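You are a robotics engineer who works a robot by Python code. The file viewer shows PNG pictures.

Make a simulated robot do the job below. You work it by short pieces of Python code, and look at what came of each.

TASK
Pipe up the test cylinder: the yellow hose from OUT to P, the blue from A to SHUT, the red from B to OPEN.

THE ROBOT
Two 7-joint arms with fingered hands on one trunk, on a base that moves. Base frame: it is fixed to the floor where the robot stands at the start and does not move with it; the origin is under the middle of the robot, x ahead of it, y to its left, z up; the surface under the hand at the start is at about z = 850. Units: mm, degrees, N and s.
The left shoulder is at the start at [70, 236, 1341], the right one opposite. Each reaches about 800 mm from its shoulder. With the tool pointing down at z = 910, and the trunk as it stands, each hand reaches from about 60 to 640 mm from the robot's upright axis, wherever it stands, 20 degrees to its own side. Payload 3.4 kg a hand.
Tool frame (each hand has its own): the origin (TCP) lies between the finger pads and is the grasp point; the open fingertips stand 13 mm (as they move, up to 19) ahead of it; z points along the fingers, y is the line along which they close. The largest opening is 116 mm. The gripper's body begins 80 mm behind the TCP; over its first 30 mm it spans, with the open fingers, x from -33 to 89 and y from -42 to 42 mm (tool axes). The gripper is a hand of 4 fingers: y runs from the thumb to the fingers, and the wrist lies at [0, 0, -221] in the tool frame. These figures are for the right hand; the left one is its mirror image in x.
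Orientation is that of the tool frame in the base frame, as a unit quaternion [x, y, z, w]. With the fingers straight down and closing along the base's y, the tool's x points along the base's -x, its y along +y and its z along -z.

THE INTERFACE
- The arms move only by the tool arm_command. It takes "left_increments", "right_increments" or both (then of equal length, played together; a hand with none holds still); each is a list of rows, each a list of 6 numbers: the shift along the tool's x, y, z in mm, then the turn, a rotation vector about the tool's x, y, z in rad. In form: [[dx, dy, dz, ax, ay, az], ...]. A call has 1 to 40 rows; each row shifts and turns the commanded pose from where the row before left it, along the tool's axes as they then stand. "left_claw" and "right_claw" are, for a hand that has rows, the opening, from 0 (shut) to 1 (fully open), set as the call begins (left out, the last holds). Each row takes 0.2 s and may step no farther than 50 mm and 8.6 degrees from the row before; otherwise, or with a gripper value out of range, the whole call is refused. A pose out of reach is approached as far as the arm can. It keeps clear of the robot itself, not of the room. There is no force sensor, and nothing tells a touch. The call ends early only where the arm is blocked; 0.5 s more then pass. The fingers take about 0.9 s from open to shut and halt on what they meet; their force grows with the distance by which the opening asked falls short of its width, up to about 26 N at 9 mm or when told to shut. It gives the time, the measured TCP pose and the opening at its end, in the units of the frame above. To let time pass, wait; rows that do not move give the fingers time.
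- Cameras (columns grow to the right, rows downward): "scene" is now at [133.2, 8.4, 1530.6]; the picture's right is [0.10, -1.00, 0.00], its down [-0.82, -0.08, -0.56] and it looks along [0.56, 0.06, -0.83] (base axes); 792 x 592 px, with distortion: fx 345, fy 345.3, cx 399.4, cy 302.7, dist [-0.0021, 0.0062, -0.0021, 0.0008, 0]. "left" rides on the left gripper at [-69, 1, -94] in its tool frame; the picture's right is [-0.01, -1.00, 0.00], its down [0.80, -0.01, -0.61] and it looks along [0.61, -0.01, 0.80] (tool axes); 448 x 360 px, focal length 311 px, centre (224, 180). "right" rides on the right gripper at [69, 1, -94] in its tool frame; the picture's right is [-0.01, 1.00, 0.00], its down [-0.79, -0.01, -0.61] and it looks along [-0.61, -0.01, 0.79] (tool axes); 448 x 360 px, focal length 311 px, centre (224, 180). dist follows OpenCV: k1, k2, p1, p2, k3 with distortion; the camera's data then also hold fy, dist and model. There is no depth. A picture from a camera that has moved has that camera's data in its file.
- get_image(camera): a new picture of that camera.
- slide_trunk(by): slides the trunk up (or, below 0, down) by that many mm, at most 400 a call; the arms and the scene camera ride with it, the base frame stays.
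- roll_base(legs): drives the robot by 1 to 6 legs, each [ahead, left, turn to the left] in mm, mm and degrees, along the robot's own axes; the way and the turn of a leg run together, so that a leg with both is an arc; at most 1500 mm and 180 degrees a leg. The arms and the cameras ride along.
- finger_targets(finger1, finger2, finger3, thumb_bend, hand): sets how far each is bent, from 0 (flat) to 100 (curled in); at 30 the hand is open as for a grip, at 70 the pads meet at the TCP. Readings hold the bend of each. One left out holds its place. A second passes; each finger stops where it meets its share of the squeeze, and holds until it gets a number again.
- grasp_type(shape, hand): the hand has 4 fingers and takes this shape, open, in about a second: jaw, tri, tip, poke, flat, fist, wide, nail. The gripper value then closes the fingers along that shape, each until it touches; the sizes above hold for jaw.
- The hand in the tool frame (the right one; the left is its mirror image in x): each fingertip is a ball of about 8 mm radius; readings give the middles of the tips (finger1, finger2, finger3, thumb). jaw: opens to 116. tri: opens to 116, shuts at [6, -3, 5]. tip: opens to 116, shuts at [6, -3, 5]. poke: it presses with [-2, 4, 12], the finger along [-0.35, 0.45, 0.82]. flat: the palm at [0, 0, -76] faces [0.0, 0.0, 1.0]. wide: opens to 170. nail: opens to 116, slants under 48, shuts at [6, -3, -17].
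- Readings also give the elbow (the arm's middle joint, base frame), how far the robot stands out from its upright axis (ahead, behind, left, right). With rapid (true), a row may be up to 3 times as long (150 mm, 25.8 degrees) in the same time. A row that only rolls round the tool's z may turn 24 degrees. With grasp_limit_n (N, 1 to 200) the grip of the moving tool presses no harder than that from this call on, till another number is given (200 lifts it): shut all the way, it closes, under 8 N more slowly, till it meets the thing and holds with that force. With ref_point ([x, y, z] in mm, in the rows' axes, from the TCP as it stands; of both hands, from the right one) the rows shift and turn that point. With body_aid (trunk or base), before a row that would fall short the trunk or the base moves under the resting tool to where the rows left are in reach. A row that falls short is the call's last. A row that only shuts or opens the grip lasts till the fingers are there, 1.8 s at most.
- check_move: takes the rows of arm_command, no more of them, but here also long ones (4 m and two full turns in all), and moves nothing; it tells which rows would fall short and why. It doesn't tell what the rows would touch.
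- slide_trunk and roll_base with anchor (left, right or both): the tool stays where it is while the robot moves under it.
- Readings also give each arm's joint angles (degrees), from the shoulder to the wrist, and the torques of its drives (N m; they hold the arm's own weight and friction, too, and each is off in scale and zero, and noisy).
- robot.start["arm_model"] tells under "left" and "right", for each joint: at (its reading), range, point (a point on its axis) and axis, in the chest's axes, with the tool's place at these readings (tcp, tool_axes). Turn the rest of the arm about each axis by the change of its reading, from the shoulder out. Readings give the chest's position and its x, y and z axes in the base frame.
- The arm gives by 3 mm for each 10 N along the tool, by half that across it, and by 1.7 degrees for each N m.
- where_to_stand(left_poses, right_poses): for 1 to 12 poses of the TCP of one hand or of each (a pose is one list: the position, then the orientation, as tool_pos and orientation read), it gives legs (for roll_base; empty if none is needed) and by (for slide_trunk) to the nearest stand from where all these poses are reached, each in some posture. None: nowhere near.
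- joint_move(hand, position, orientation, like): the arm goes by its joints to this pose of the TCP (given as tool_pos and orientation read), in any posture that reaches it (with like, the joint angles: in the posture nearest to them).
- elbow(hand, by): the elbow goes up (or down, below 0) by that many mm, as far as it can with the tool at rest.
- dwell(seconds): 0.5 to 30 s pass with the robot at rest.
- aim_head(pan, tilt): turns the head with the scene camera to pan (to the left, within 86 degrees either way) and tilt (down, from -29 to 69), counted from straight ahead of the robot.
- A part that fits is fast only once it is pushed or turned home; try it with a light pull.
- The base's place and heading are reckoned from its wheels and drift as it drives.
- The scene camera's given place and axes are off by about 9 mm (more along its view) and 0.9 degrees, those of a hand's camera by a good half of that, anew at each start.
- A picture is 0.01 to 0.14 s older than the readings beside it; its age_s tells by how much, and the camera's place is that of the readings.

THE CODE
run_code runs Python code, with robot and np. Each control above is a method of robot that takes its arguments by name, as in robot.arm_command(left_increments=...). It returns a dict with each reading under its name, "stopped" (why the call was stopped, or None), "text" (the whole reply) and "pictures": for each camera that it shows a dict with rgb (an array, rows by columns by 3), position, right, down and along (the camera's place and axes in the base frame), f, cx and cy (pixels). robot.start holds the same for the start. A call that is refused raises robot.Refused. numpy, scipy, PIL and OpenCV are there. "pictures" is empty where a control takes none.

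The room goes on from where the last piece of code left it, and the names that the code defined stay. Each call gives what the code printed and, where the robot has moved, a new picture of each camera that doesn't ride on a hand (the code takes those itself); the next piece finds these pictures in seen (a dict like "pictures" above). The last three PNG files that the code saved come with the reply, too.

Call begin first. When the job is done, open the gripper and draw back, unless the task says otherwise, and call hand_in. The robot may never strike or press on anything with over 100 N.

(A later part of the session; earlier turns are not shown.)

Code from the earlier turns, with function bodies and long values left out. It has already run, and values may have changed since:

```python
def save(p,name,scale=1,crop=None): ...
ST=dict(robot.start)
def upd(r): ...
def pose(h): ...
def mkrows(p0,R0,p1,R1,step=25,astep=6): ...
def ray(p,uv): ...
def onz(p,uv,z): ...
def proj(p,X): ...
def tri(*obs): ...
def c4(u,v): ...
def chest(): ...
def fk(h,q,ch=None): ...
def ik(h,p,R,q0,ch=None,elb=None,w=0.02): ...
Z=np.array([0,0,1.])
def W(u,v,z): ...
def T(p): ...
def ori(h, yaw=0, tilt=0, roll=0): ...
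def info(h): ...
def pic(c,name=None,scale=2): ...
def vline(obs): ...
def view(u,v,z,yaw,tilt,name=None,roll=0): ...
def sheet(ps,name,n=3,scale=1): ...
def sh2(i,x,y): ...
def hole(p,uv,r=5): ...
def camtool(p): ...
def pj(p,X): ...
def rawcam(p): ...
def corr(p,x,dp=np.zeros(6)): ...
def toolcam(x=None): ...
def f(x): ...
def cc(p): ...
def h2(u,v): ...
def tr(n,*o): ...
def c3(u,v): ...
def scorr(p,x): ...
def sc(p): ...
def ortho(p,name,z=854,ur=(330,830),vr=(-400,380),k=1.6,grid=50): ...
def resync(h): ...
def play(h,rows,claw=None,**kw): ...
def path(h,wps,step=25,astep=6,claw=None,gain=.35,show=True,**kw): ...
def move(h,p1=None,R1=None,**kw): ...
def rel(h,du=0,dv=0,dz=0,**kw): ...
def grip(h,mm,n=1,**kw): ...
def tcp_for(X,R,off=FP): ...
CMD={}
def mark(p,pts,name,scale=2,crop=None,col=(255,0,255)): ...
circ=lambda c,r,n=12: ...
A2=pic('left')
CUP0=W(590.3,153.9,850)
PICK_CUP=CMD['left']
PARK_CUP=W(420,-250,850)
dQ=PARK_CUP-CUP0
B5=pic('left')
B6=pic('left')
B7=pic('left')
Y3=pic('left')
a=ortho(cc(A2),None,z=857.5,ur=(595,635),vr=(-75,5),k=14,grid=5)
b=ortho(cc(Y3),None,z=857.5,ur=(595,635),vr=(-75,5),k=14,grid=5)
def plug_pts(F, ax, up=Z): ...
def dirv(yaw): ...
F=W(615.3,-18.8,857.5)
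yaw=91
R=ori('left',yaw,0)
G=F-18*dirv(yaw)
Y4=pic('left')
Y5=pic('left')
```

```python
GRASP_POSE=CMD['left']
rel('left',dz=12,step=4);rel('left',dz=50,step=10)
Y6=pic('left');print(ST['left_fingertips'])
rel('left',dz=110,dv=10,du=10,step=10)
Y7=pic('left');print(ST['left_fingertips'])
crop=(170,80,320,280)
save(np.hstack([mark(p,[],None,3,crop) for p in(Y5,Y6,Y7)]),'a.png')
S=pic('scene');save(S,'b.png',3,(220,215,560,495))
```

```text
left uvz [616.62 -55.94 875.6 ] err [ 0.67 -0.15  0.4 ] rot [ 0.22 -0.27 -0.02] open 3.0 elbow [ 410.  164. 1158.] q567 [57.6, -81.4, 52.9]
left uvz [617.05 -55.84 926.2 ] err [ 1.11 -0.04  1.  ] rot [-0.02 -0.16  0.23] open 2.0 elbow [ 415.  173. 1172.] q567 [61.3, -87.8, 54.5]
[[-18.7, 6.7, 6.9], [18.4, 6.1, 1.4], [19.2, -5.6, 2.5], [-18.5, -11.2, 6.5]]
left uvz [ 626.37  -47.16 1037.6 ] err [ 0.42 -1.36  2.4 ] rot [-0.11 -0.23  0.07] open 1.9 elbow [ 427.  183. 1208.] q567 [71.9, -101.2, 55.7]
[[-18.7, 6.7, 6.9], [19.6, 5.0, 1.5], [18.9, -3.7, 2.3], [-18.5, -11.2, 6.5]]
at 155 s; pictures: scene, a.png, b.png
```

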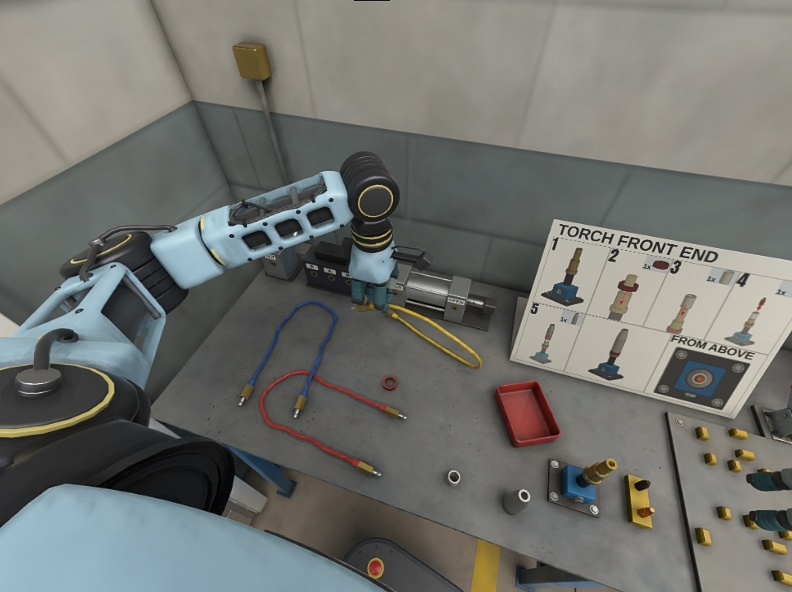

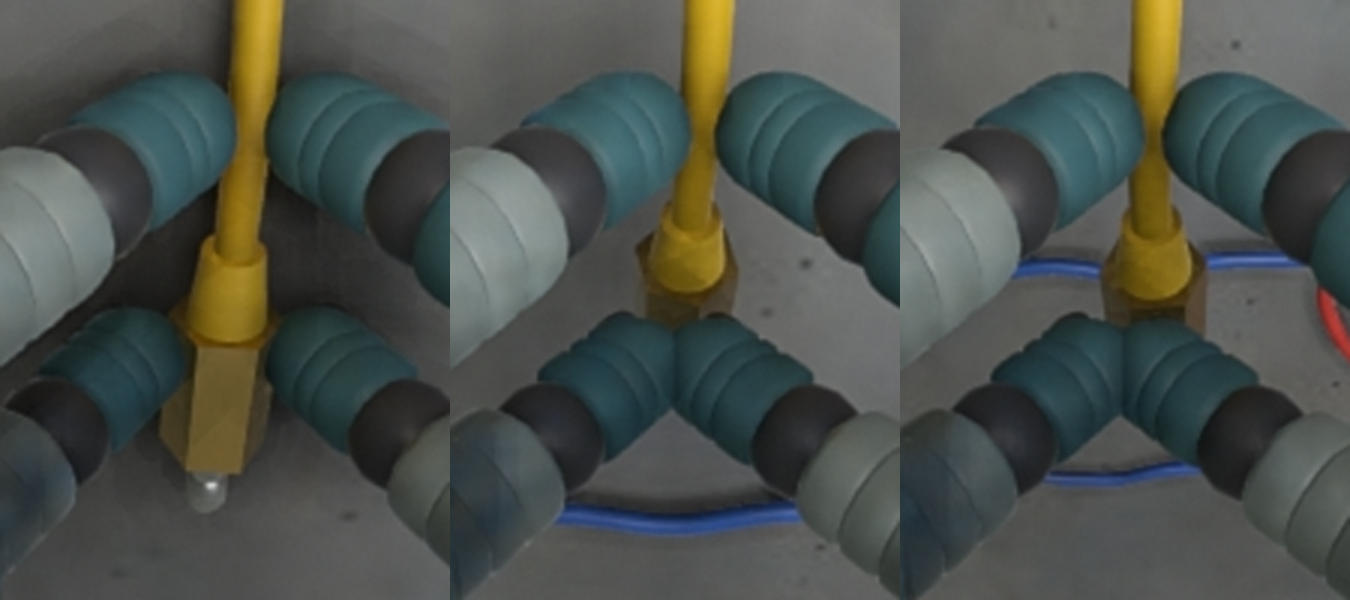

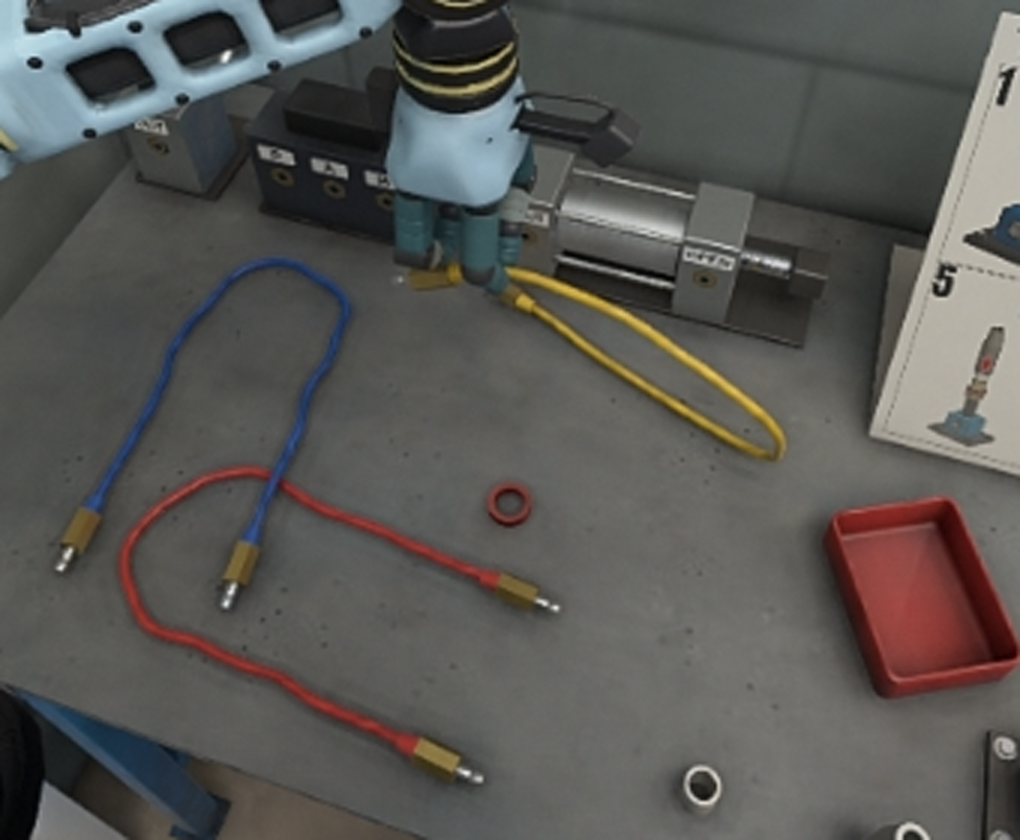

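```python
move('left',GRASP_POSE[0]+[0,0,25],GRASP_POSE[1],step=12,gain=0)
move('left',GRASP_POSE[0]+[0,0,11],GRASP_POSE[1],step=4,gain=0)
Y8=pic('left')
grip('left',32,n=1)
rel('left',dz=15,step=8)
Y9=pic('left')
a=ortho(cc(Y9),None,z=857.5,ur=(595,635),vr=(-75,5),k=10,grid=5);save(a,'a.png')
sheet([Y8,Y9],'b.png',2,1.5)
```

```text
left uvz [615.52 -59.49 888.7 ] err [-0.43 -3.7   0.5 ] rot [-0.09 -0.07  0.07] open 1.9 elbow [ 413.  166. 1163.] q567 [59.1, -82.7, 54.1]
left uvz [616.05 -56.64 875.6 ] err [ 0.11 -0.84  1.4 ] rot [ 0.31 -0.19 -0.02] open 2.0 elbow [ 412.  162. 1158.] q567 [58.1, -81.3, 53.3]
open 31.1 [[-19.0, 23.7, 4.9], [18.7, 24.1, 5.0], [18.9, -23.7, 5.1], [-19.0, -25.2, 5.3]]
left uvz [617.32 -56.92 889.4 ] err [ 1.38 -1.13  0.2 ] rot [ 0.    0.   -0.02] open 31.4 elbow [ 415.  169. 1165.] q567 [59.1, -82.7, 53.8]
at 162 s; pictures: scene, a.png, b.png
```

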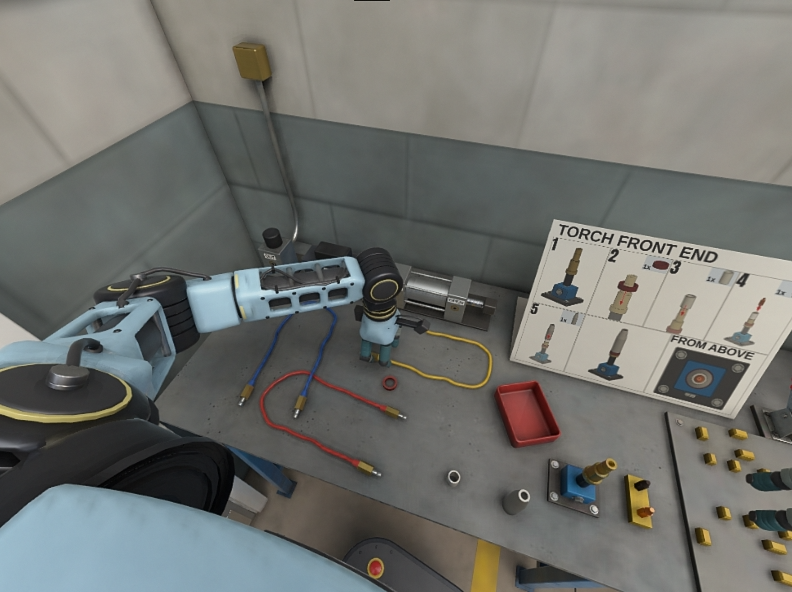

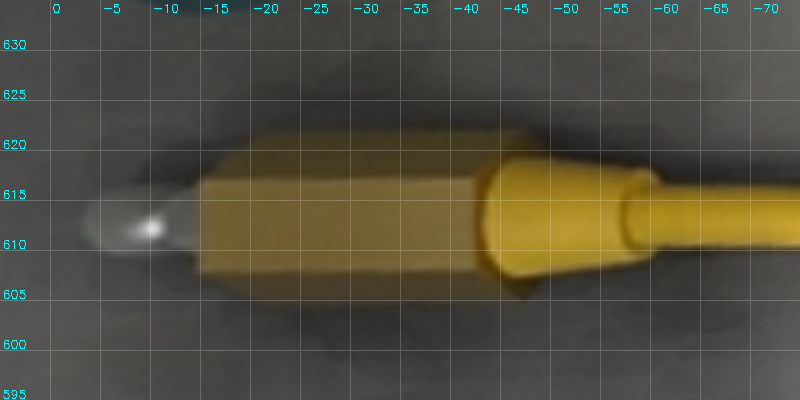

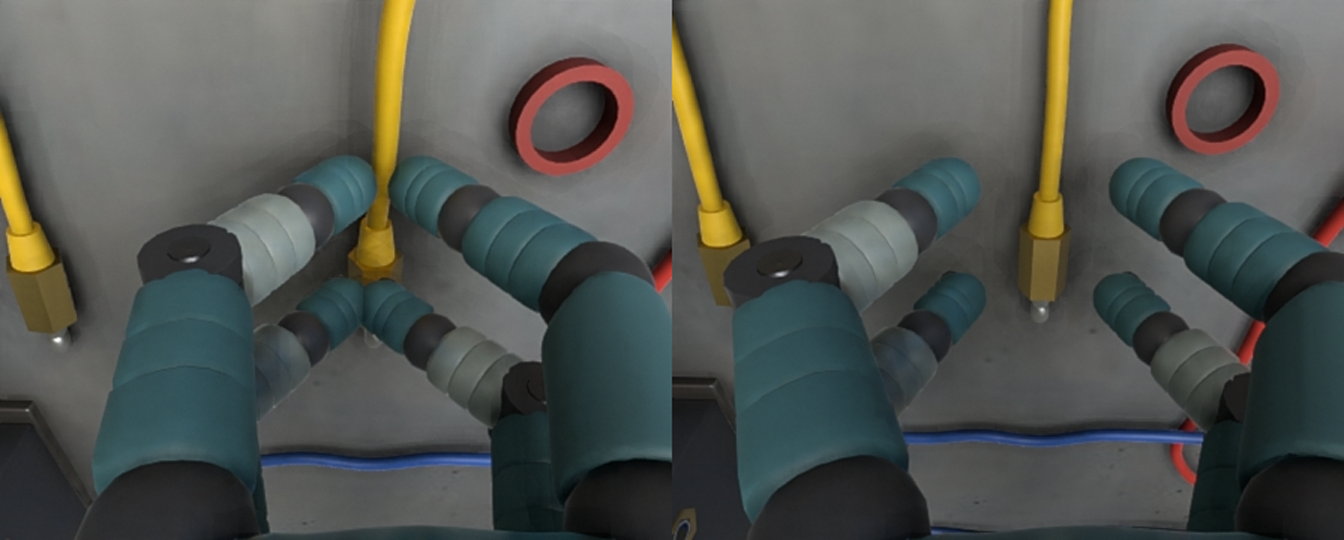

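```python
F=W(613.2,-21,857.5);yaw=90.5
R=ori('left',yaw,-1.0)
G=F-17*dirv(yaw)
move('left',tcp_for(G+[0,0,8],R),R,step=8,claw=28/116)
ps=[]
for dz in(2,0.5,-1):
    move('left',tcp_for(G+[0,0,dz],R),R,step=2,gain=0);print(ST['left_fingertips'],ST['left_joint torques']);ps.append(pic('left'))
grip('left',0,n=1,grasp_limit_n=7);ps.append(pic('left'))
grip('left',0,n=3,grasp_limit_n=16);ps.append(pic('left'))
GRASP_POSE=CMD['left']
rel('left',dz=10,step=3);print(ST['left_fingertips']);ps.append(pic('left'))
sheet([mark(cc(p),plug_pts(F,dirv(yaw)),None,3,crop) for p in ps],'a.png',3)
```

```text
left uvz [612.73 -58.66 871.6 ] err [-0.78 -1.75  1.27] rot [ 0.14 -0.39  0.16] open 28.6 elbow [ 411.  167. 1159.] q567 [58.1, -79.7, 53.0]
left uvz [613.15 -57.73 865.8 ] err [-0.37 -0.81  1.47] rot [ 0.14  0.34 -0.33] open 28.6 elbow [ 410.  165. 1158.] q567 [58.3, -79.2, 51.7]
[[-19.1, 21.7, 3.9], [19.0, 22.4, 5.2], [19.1, -21.3, 4.0], [-18.6, -22.4, 4.1]] [7.7, 3.59, 4.57, 3.28, -0.14, 0.14, 0.2]
left uvz [614.85 -57.91 863.8 ] err [ 1.34 -0.99  0.97] rot [ 0.12  0.18 -0.33] open 28.6 elbow [ 405.  167. 1156.] q567 [58.2, -79.2, 51.6]
[[-19.1, 21.7, 3.9], [19.0, 22.4, 5.2], [19.1, -21.3, 4.0], [-18.6, -22.4, 4.1]] [8.05, 2.88, 3.93, 2.96, -0.05, 0.29, 0.18]
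left uvz [615.24 -57.99 863.4 ] err [ 1.73 -1.08  2.07] rot [ 0.27  0.   -0.26] open 29.0 elbow [ 405.  167. 1156.] q567 [57.9, -79.1, 51.7]
[[-19.1, 21.7, 3.9], [18.8, 22.2, 3.7], [19.1, -21.3, 4.0], [-18.6, -22.4, 4.1]] [6.64, 2.0, 3.0, 3.06, 0.3, 0.19, 0.25]
open 4.5 [[-20.0, 10.6, 4.7], [18.1, 16.8, 4.2], [18.6, -10.9, 4.2], [-19.3, -7.6, 5.1]]
open 4.2 [[-19.3, 10.3, 5.8], [18.1, 16.8, 4.2], [18.6, -10.9, 4.2], [-18.7, -9.0, 4.9]]
left uvz [612.93 -57.78 870.5 ] err [-0.58 -0.87 -0.83] rot [ 0.21  0.25 -0.17] open 3.9 elbow [ 412.  165. 1156.] q567 [58.7, -80.0, 51.7]
[[-19.3, 10.3, 5.8], [19.3, 14.4, 3.7], [19.6, -7.7, 3.5], [-18.7, -9.0, 4.9]]
at 169 s; pictures: scene, a.png
```

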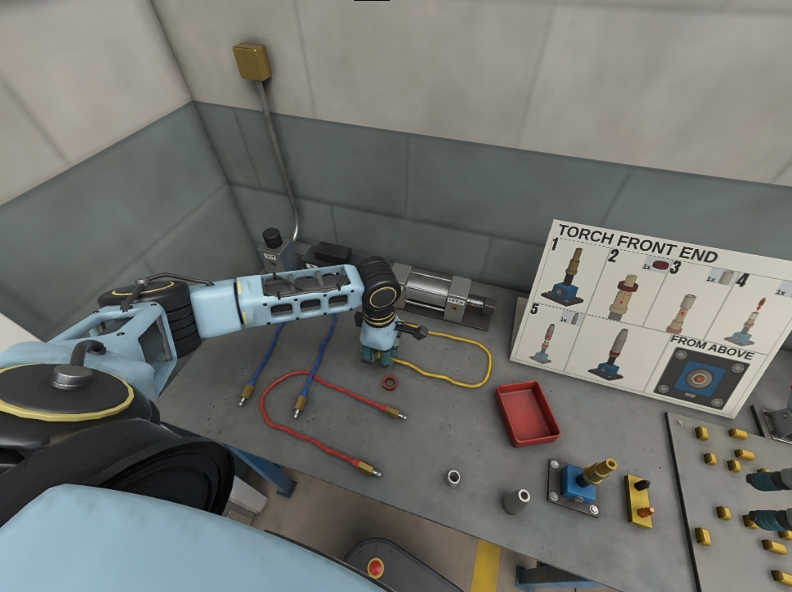

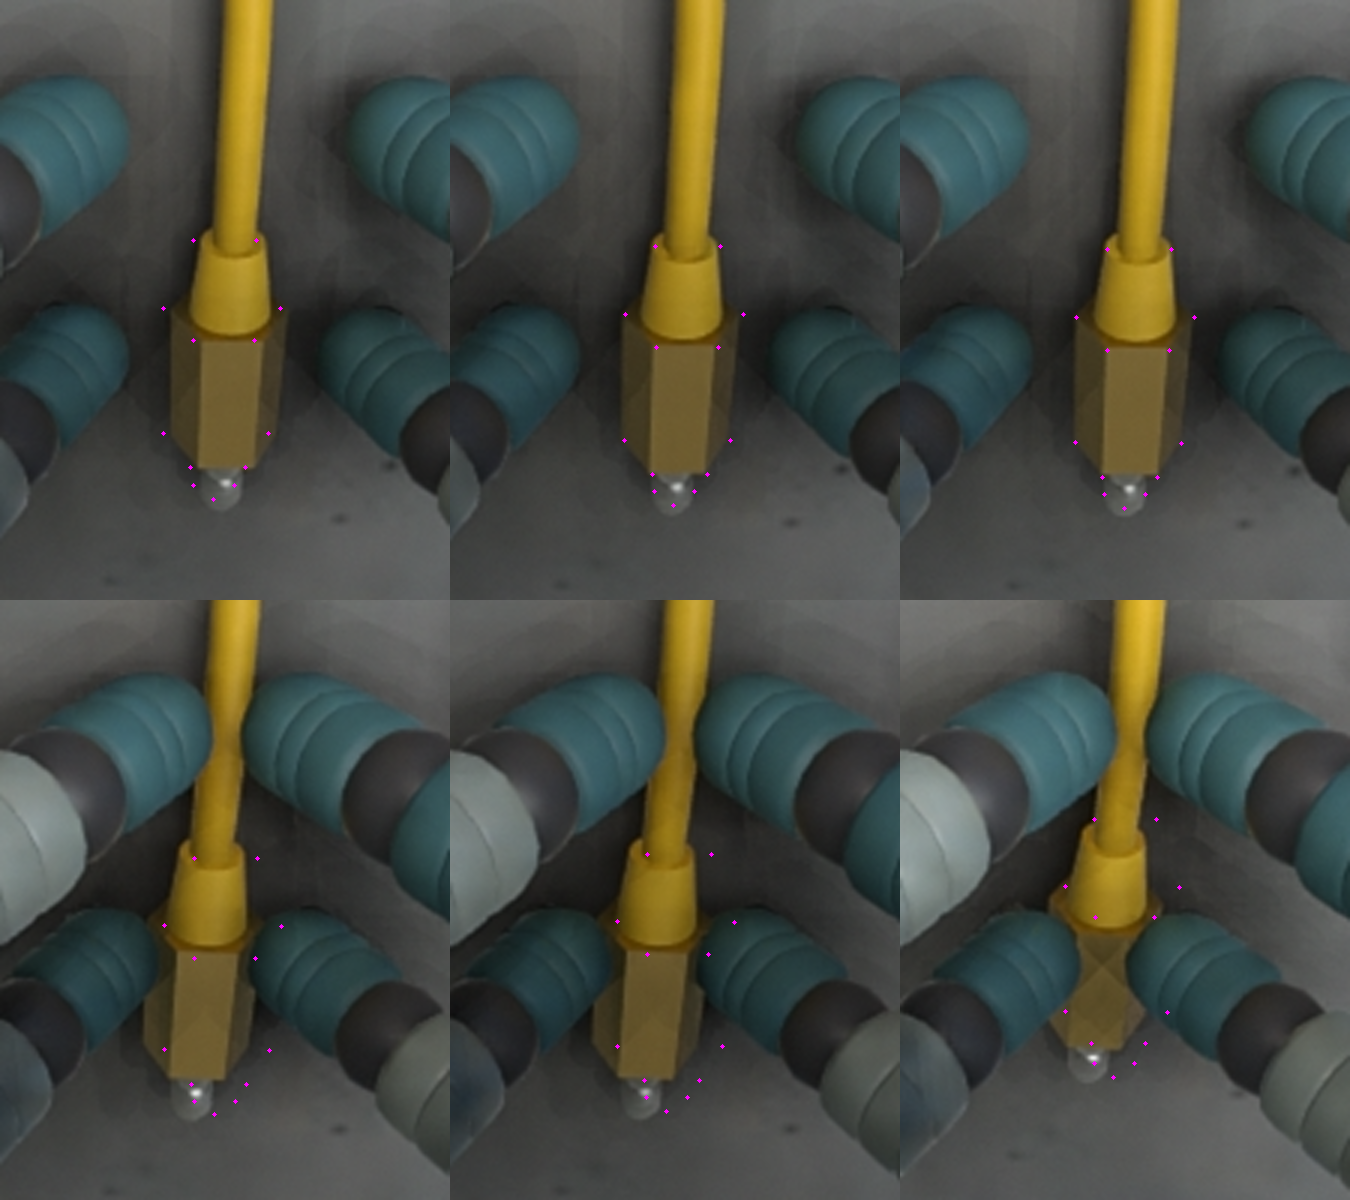

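```python
move('left',GRASP_POSE[0]+[0,0,4],GRASP_POSE[1],step=3,gain=0)
grip('left',32,n=1)
rel('left',dz=45,step=10)
upd(robot.grasp_type(shape='nail',hand='left'))
for mm in(48,36,28,20,10,0,28): grip('left',mm,n=1)
N1=pic('left')
a=ortho(cc(N1),None,z=857.5,ur=(595,635),vr=(-75,5),k=10,grid=5);save(a,'a.png');save(N1,'b.png',2)
S=pic('scene');save(S,'c.png',6,(310,260,460,400))
```

```text
left uvz [613.35 -55.42 868.2 ] err [-0.16  1.5   2.87] rot [ 0.37  0.24 -0.33] open 3.9 elbow [ 410.  162. 1157.] q567 [58.3, -79.7, 51.7]
open 31.4 [[-19.5, 23.8, 5.4], [18.7, 23.7, 5.4], [19.3, -23.4, 4.1], [-19.4, -24.1, 5.5]]
left uvz [614.32 -57.07 911.9 ] err [ 0.8  -0.15  1.57] rot [ 0.12  0.18 -0.42] open 31.6 elbow [ 410.  173. 1171.] q567 [61.4, -85.0, 53.2]
open 48.2 [[-18.9, 28.0, -13.0], [18.7, 28.3, -13.3], [19.2, -28.8, -13.4], [-19.2, -28.7, -13.3]]
open 35.6 [[-19.7, 25.0, -16.6], [19.2, 24.9, -17.1], [19.0, -24.7, -17.0], [-18.7, -25.5, -16.7]]
open 27.8 [[-18.9, 21.8, -17.3], [19.1, 22.3, -17.8], [18.6, -22.3, -17.1], [-18.5, -21.9, -17.0]]
open 18.8 [[-18.4, 15.8, -19.4], [19.0, 15.9, -19.5], [18.5, -15.8, -18.8], [-18.8, -17.3, -17.7]]
open 9.6 [[-18.8, 12.2, -18.0], [19.2, 11.2, -18.3], [18.8, -12.2, -17.7], [-19.3, -13.9, -17.9]]
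open 0.0 [[-19.6, 4.1, -19.5], [18.3, 5.0, -19.1], [18.5, -4.5, -19.3], [-18.4, -5.6, -18.6]]
open 27.4 [[-19.0, 21.2, -16.6], [18.8, 22.8, -16.9], [18.8, -22.0, -16.8], [-18.8, -21.6, -17.1]]
at 181 s; pictures: scene, a.png, b.png, c.png
```

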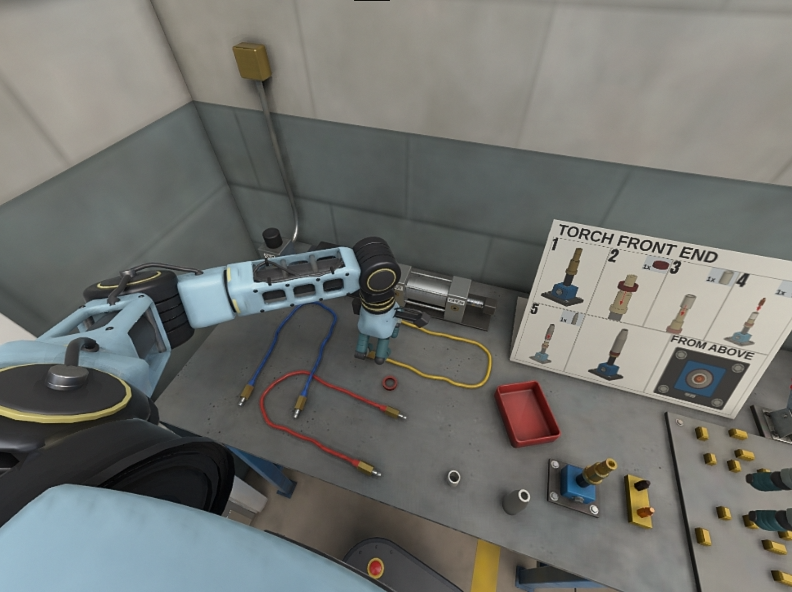

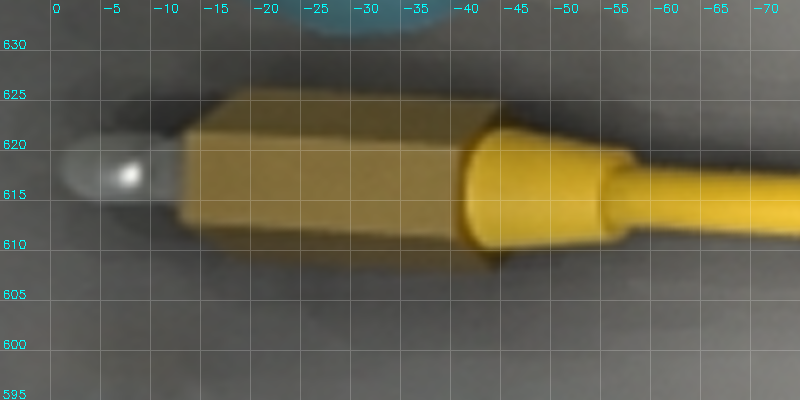

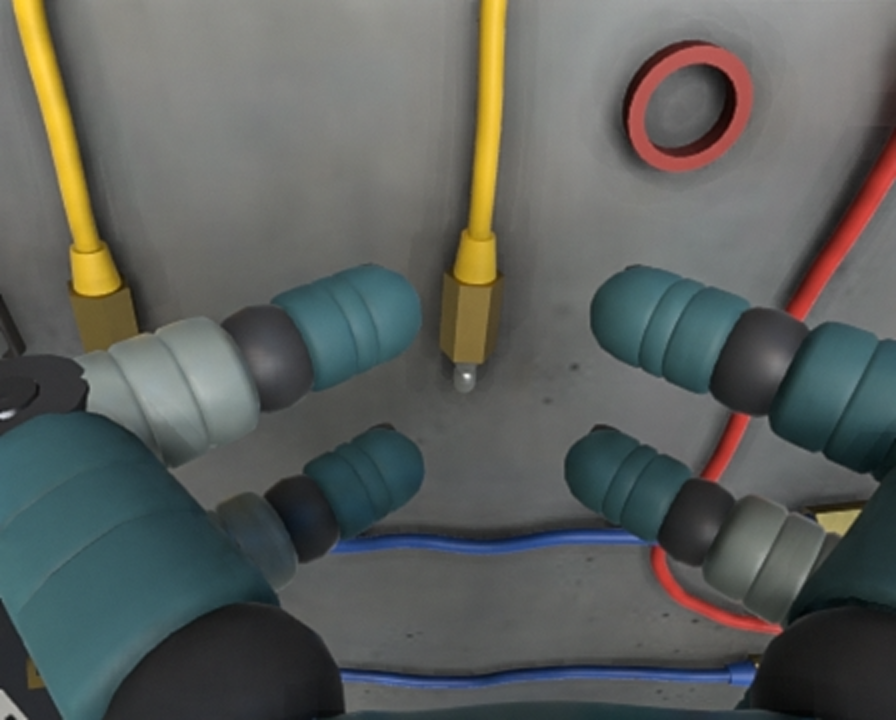

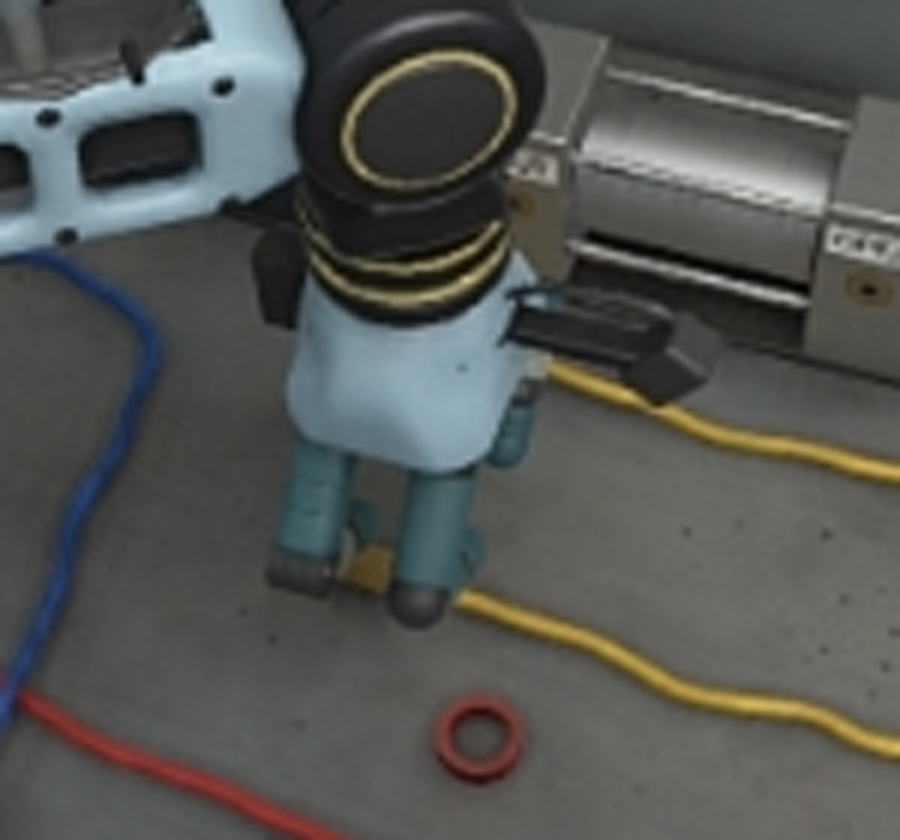

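```python
FPN=np.array([19,0,-17.])
F=W(617.3,-18.6,857.5);yaw=87.3
R=ori('left',yaw,0)
G=F-17*dirv(yaw)
move('left',tcp_for(G+[0,0,10],R,FPN),R,step=10)
ps=[]
for dz in(3,1,-0.5):
    move('left',tcp_for(G+[0,0,dz],R,FPN),R,step=2,gain=0);print(ST['left_fingertips'],ST['left_joint torques']);ps.append(pic('left'))
grip('left',0,n=1,grasp_limit_n=5);ps.append(pic('left'))
GRASP_POSE=CMD['left']
rel('left',dz=16,step=8);print(ST['left_fingertips']);ps.append(pic('left'))
rel('left',dz=16,step=8);print(ST['left_fingertips']);ps.append(pic('left'))
crop=(170,110,320,310)
sheet([mark(cc(p),plug_pts(F,dirv(yaw)),None,3,crop) for p in ps],'a.png',3)
```

```text
left uvz [616.54 -53.98 850.  ] err [ 0.94  0.58 -0.5 ] rot [-0.16  0.02 -0.06] open 27.9 elbow [ 410.  160. 1150.] q567 [56.4, -78.2, 47.7]
left uvz [614.51 -55.27 842.7 ] err [-1.09 -0.71 -0.8 ] rot [-0.16  0.02 -0.06] open 27.9 elbow [ 410.  153. 1150.] q567 [55.9, -77.3, 47.6]
[[-19.0, 21.2, -16.6], [18.8, 22.8, -16.9], [18.8, -22.0, -16.8], [-18.8, -21.6, -17.1]] [7.75, 4.18, 4.71, 3.43, -0.18, 0.1, 0.26]
left uvz [614.95 -55.16 842.3 ] err [-0.66 -0.6   0.8 ] rot [-0.16  0.02 -0.06] open 27.9 elbow [ 410.  156. 1150.] q567 [55.8, -77.2, 47.6]
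[[-19.0, 21.2, -16.6], [18.8, 22.8, -16.9], [18.8, -22.0, -16.8], [-18.8, -21.6, -17.1]] [7.46, 3.0, 4.37, 3.49, -0.14, 0.14, 0.24]
left uvz [614.93 -55.26 841.9 ] err [-0.68 -0.7   1.9 ] rot [-0.18 -0.14 -0.06] open 28.0 elbow [ 410.  156. 1150.] q567 [55.8, -77.1, 47.5]
[[-19.0, 21.2, -16.6], [18.8, 22.8, -16.9], [18.8, -22.0, -16.8], [-18.8, -21.6, -17.1]] [7.68, 3.44, 3.89, 2.47, -0.23, 0.16, 0.19]
open 9.8 [[-19.2, 12.6, -17.7], [19.4, 15.6, -17.2], [18.9, -14.9, -16.8], [-18.6, -11.6, -17.6]]
left uvz [614.36 -55.95 857.3 ] err [-1.24 -1.39  1.3 ] rot [-0.18 -0.14 -0.06] open 3.7 elbow [ 408.  161. 1150.] q567 [56.6, -78.9, 48.3]
[[-18.8, 10.2, -17.3], [19.9, 10.8, -18.9], [18.7, -11.0, -18.6], [-19.0, -9.3, -17.2]]
left uvz [613.81 -55.21 873.1 ] err [-1.79 -0.65  1.1 ] rot [-0.18 -0.14 -0.06] open 3.7 elbow [ 410.  165. 1157.] q567 [58.4, -80.2, 49.6]
[[-18.8, 10.2, -17.3], [19.2, 10.8, -20.4], [19.4, -10.0, -19.3], [-19.0, -9.3, -17.2]]
at 187 s; pictures: scene, a.png
```

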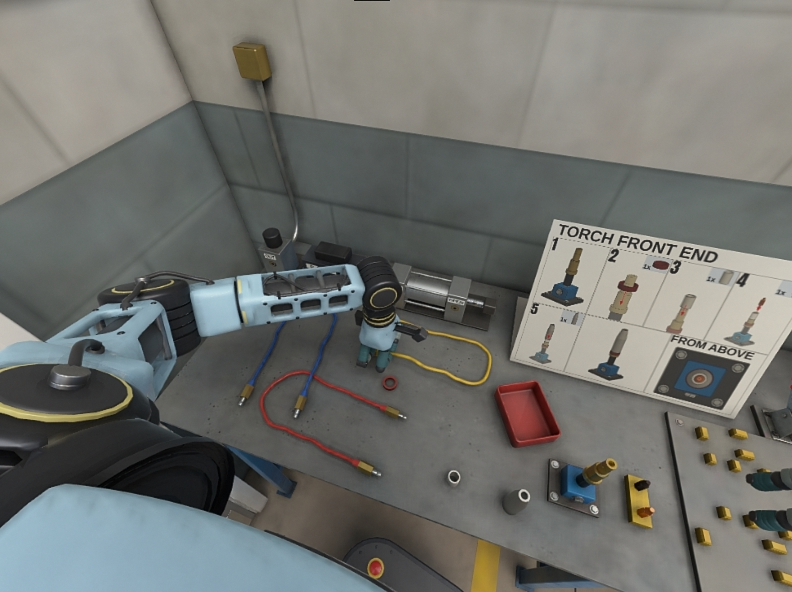

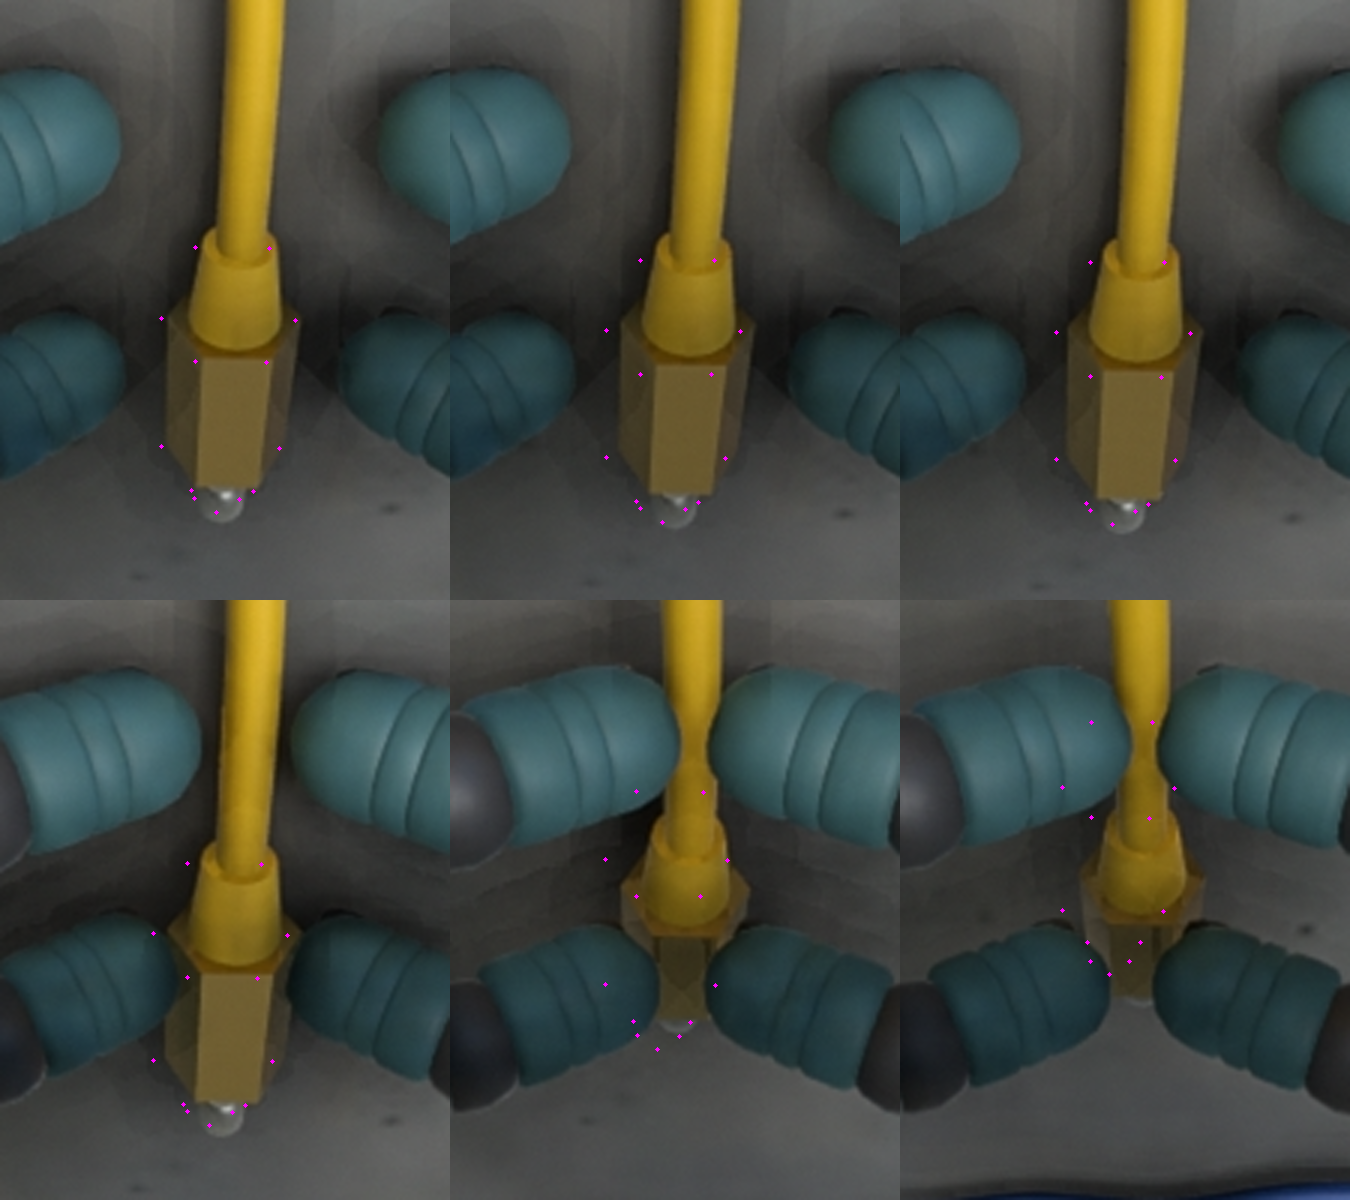

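```python
move('left',GRASP_POSE[0]+[0,0,8],GRASP_POSE[1],step=4,gain=0)
grip('left',30,n=1)
rel('left',dz=60,step=12)
upd(robot.grasp_type(shape='jaw',hand='left'))
grip('left',30,n=1)
move('left',tcp_for(W(615,-50,885),R),R)
N2=pic('left')
a=ortho(cc(N2),None,z=857.5,ur=(595,635),vr=(-75,5),k=10,grid=5);save(a,'a.png');save(N2,'b.png',2)
```

```text
left uvz [615.38 -55.05 849.6 ] err [-0.22 -0.49  1.6 ] rot [ 0.09  0.07 -0.22] open 3.8 elbow [ 409.  162. 1151.] q567 [56.8, -77.6, 48.4]
open 29.9 [[-18.9, 22.7, -16.4], [19.4, 23.1, -16.2], [19.0, -23.3, -17.7], [-19.1, -22.5, -17.0]]
left uvz [614.33 -56.56 908.  ] err [-1.27 -2.    0.  ] rot [-0.02 -0.16 -0.15] open 30.0 elbow [ 411.  176. 1174.] q567 [60.8, -84.8, 50.7]
open 30.7 [[-19.0, 22.1, 3.0], [18.1, 21.2, 4.4], [18.9, -22.1, 3.9], [-18.5, -21.6, 4.4]]
left uvz [613.14 -68.79 890.2 ] err [-0.97  0.18  0.7 ] rot [ 0.16 -0.02 -0.15] open 30.2 elbow [ 415.  161. 1157.] q567 [58.5, -83.7, 51.4]
at 195 s; pictures: scene, a.png, b.png
```

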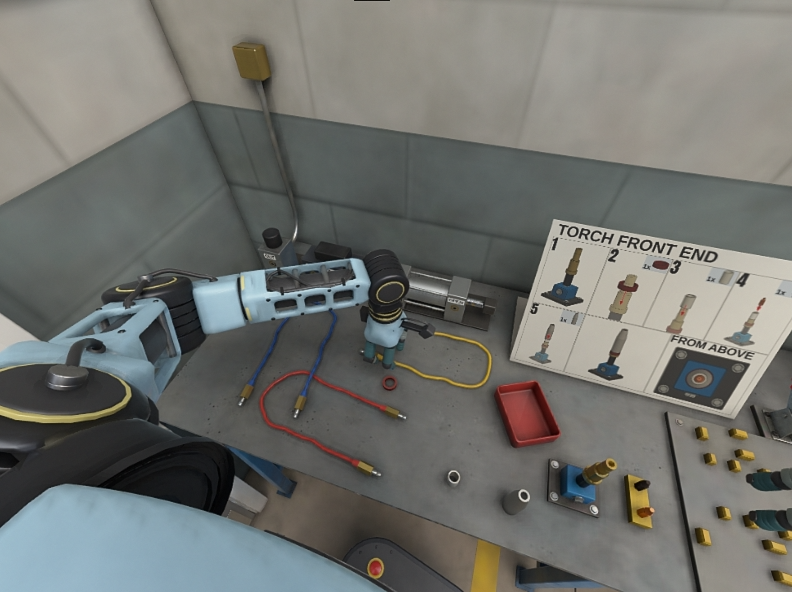

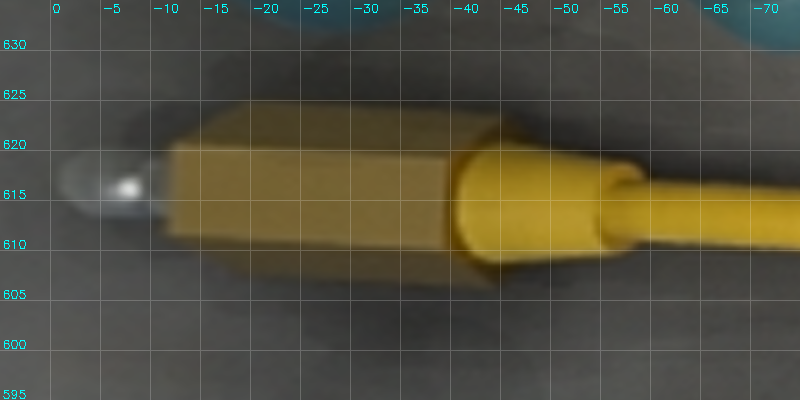

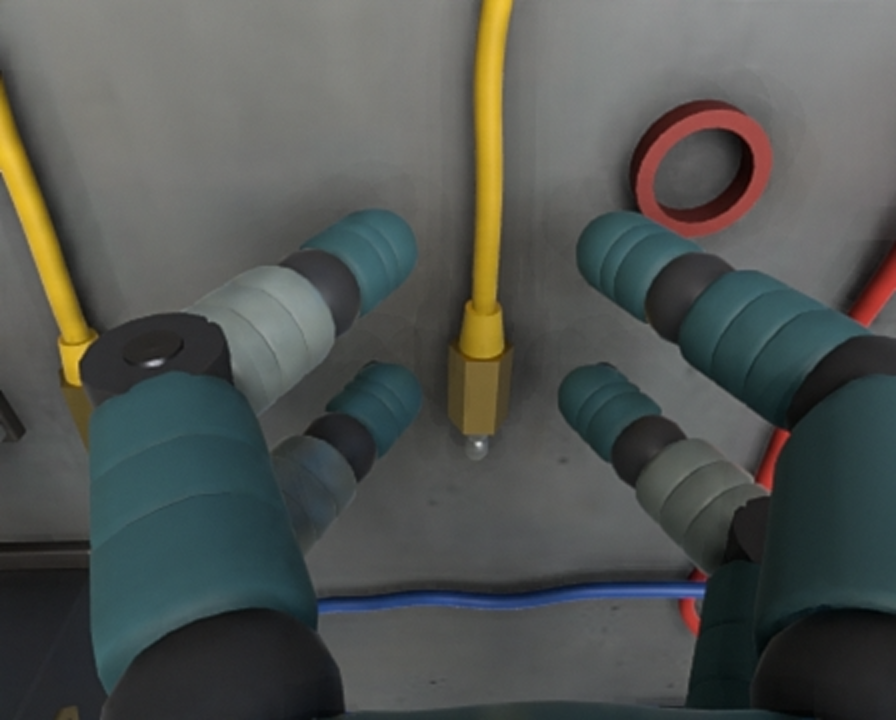

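```python
F=W(616.3,-18.5,857.5);yaw=86.8
R=ori('left',yaw,0)
G=F-33*dirv(yaw)
move('left',tcp_for(G+[0,0,8],R),R,step=8,claw=24/116)
ps=[]
move('left',tcp_for(G+[0,0,0.8],R),R,step=2,gain=0);ps.append(pic('left'))
grip('left',0,n=1,grasp_limit_n=10);ps.append(pic('left'))
grip('left',0,n=3,grasp_limit_n=200);ps.append(pic('left'))
GRASP_POSE=CMD['left']
rel('left',dz=10,step=3);print(ST['left_fingertips']);ps.append(pic('left'))
rel('left',dz=20,step=5);print(ST['left_fingertips']);ps.append(pic('left'))
upd(robot.dwell(seconds=2));print(ST['left_fingertips']);ps.append(pic('left'))
crop=(170,90,320,290)
sheet([mark(cc(p),plug_pts(F,dirv(yaw)),None,3,crop) for p in ps],'a.png',3)
```

```text
left uvz [612.53 -71.53 870.5 ] err [-0.87 -1.11  0.5 ] rot [ 0.    0.   -0.21] open 24.8 elbow [ 414.  153. 1150.] q567 [56.9, -81.6, 50.3]
left uvz [613.57 -71.45 864.2 ] err [ 0.17 -1.03  1.4 ] rot [ 0.    0.   -0.21] open 25.0 elbow [ 414.  154. 1151.] q567 [56.5, -80.8, 49.8]
open 0.0 [[-19.2, 8.4, 6.7], [18.1, 10.4, 4.6], [18.9, -9.4, 4.9], [-18.9, -9.1, 6.2]]
open 0.0 [[-19.3, 7.5, 5.2], [19.1, 8.5, 4.1], [18.9, -9.0, 4.7], [-18.6, -8.6, 5.0]]
left uvz [614.   -72.27 873.6 ] err [ 0.6  -1.85  0.8 ] rot [ 0.    0.   -0.14] open 0.0 elbow [ 416.  158. 1155.] q567 [57.1, -82.0, 50.2]
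[[-19.0, 7.9, 5.7], [18.8, 10.0, 5.1], [19.5, -10.2, 6.4], [-20.1, -9.7, 5.7]]
left uvz [613.96 -71.54 891.7 ] err [ 0.56 -1.12 -1.1 ] rot [ 0.    0.   -0.14] open 0.0 elbow [ 416.  158. 1158.] q567 [58.4, -84.4, 50.9]
[[-19.0, 7.9, 5.7], [18.8, 10.0, 5.1], [19.5, -10.2, 6.4], [-20.1, -9.7, 5.7]]
[[-19.1, 8.9, 5.5], [18.8, 10.0, 5.1], [19.5, -10.2, 6.4], [-20.1, -9.7, 5.7]]
at 204 s; pictures: scene, a.png
```

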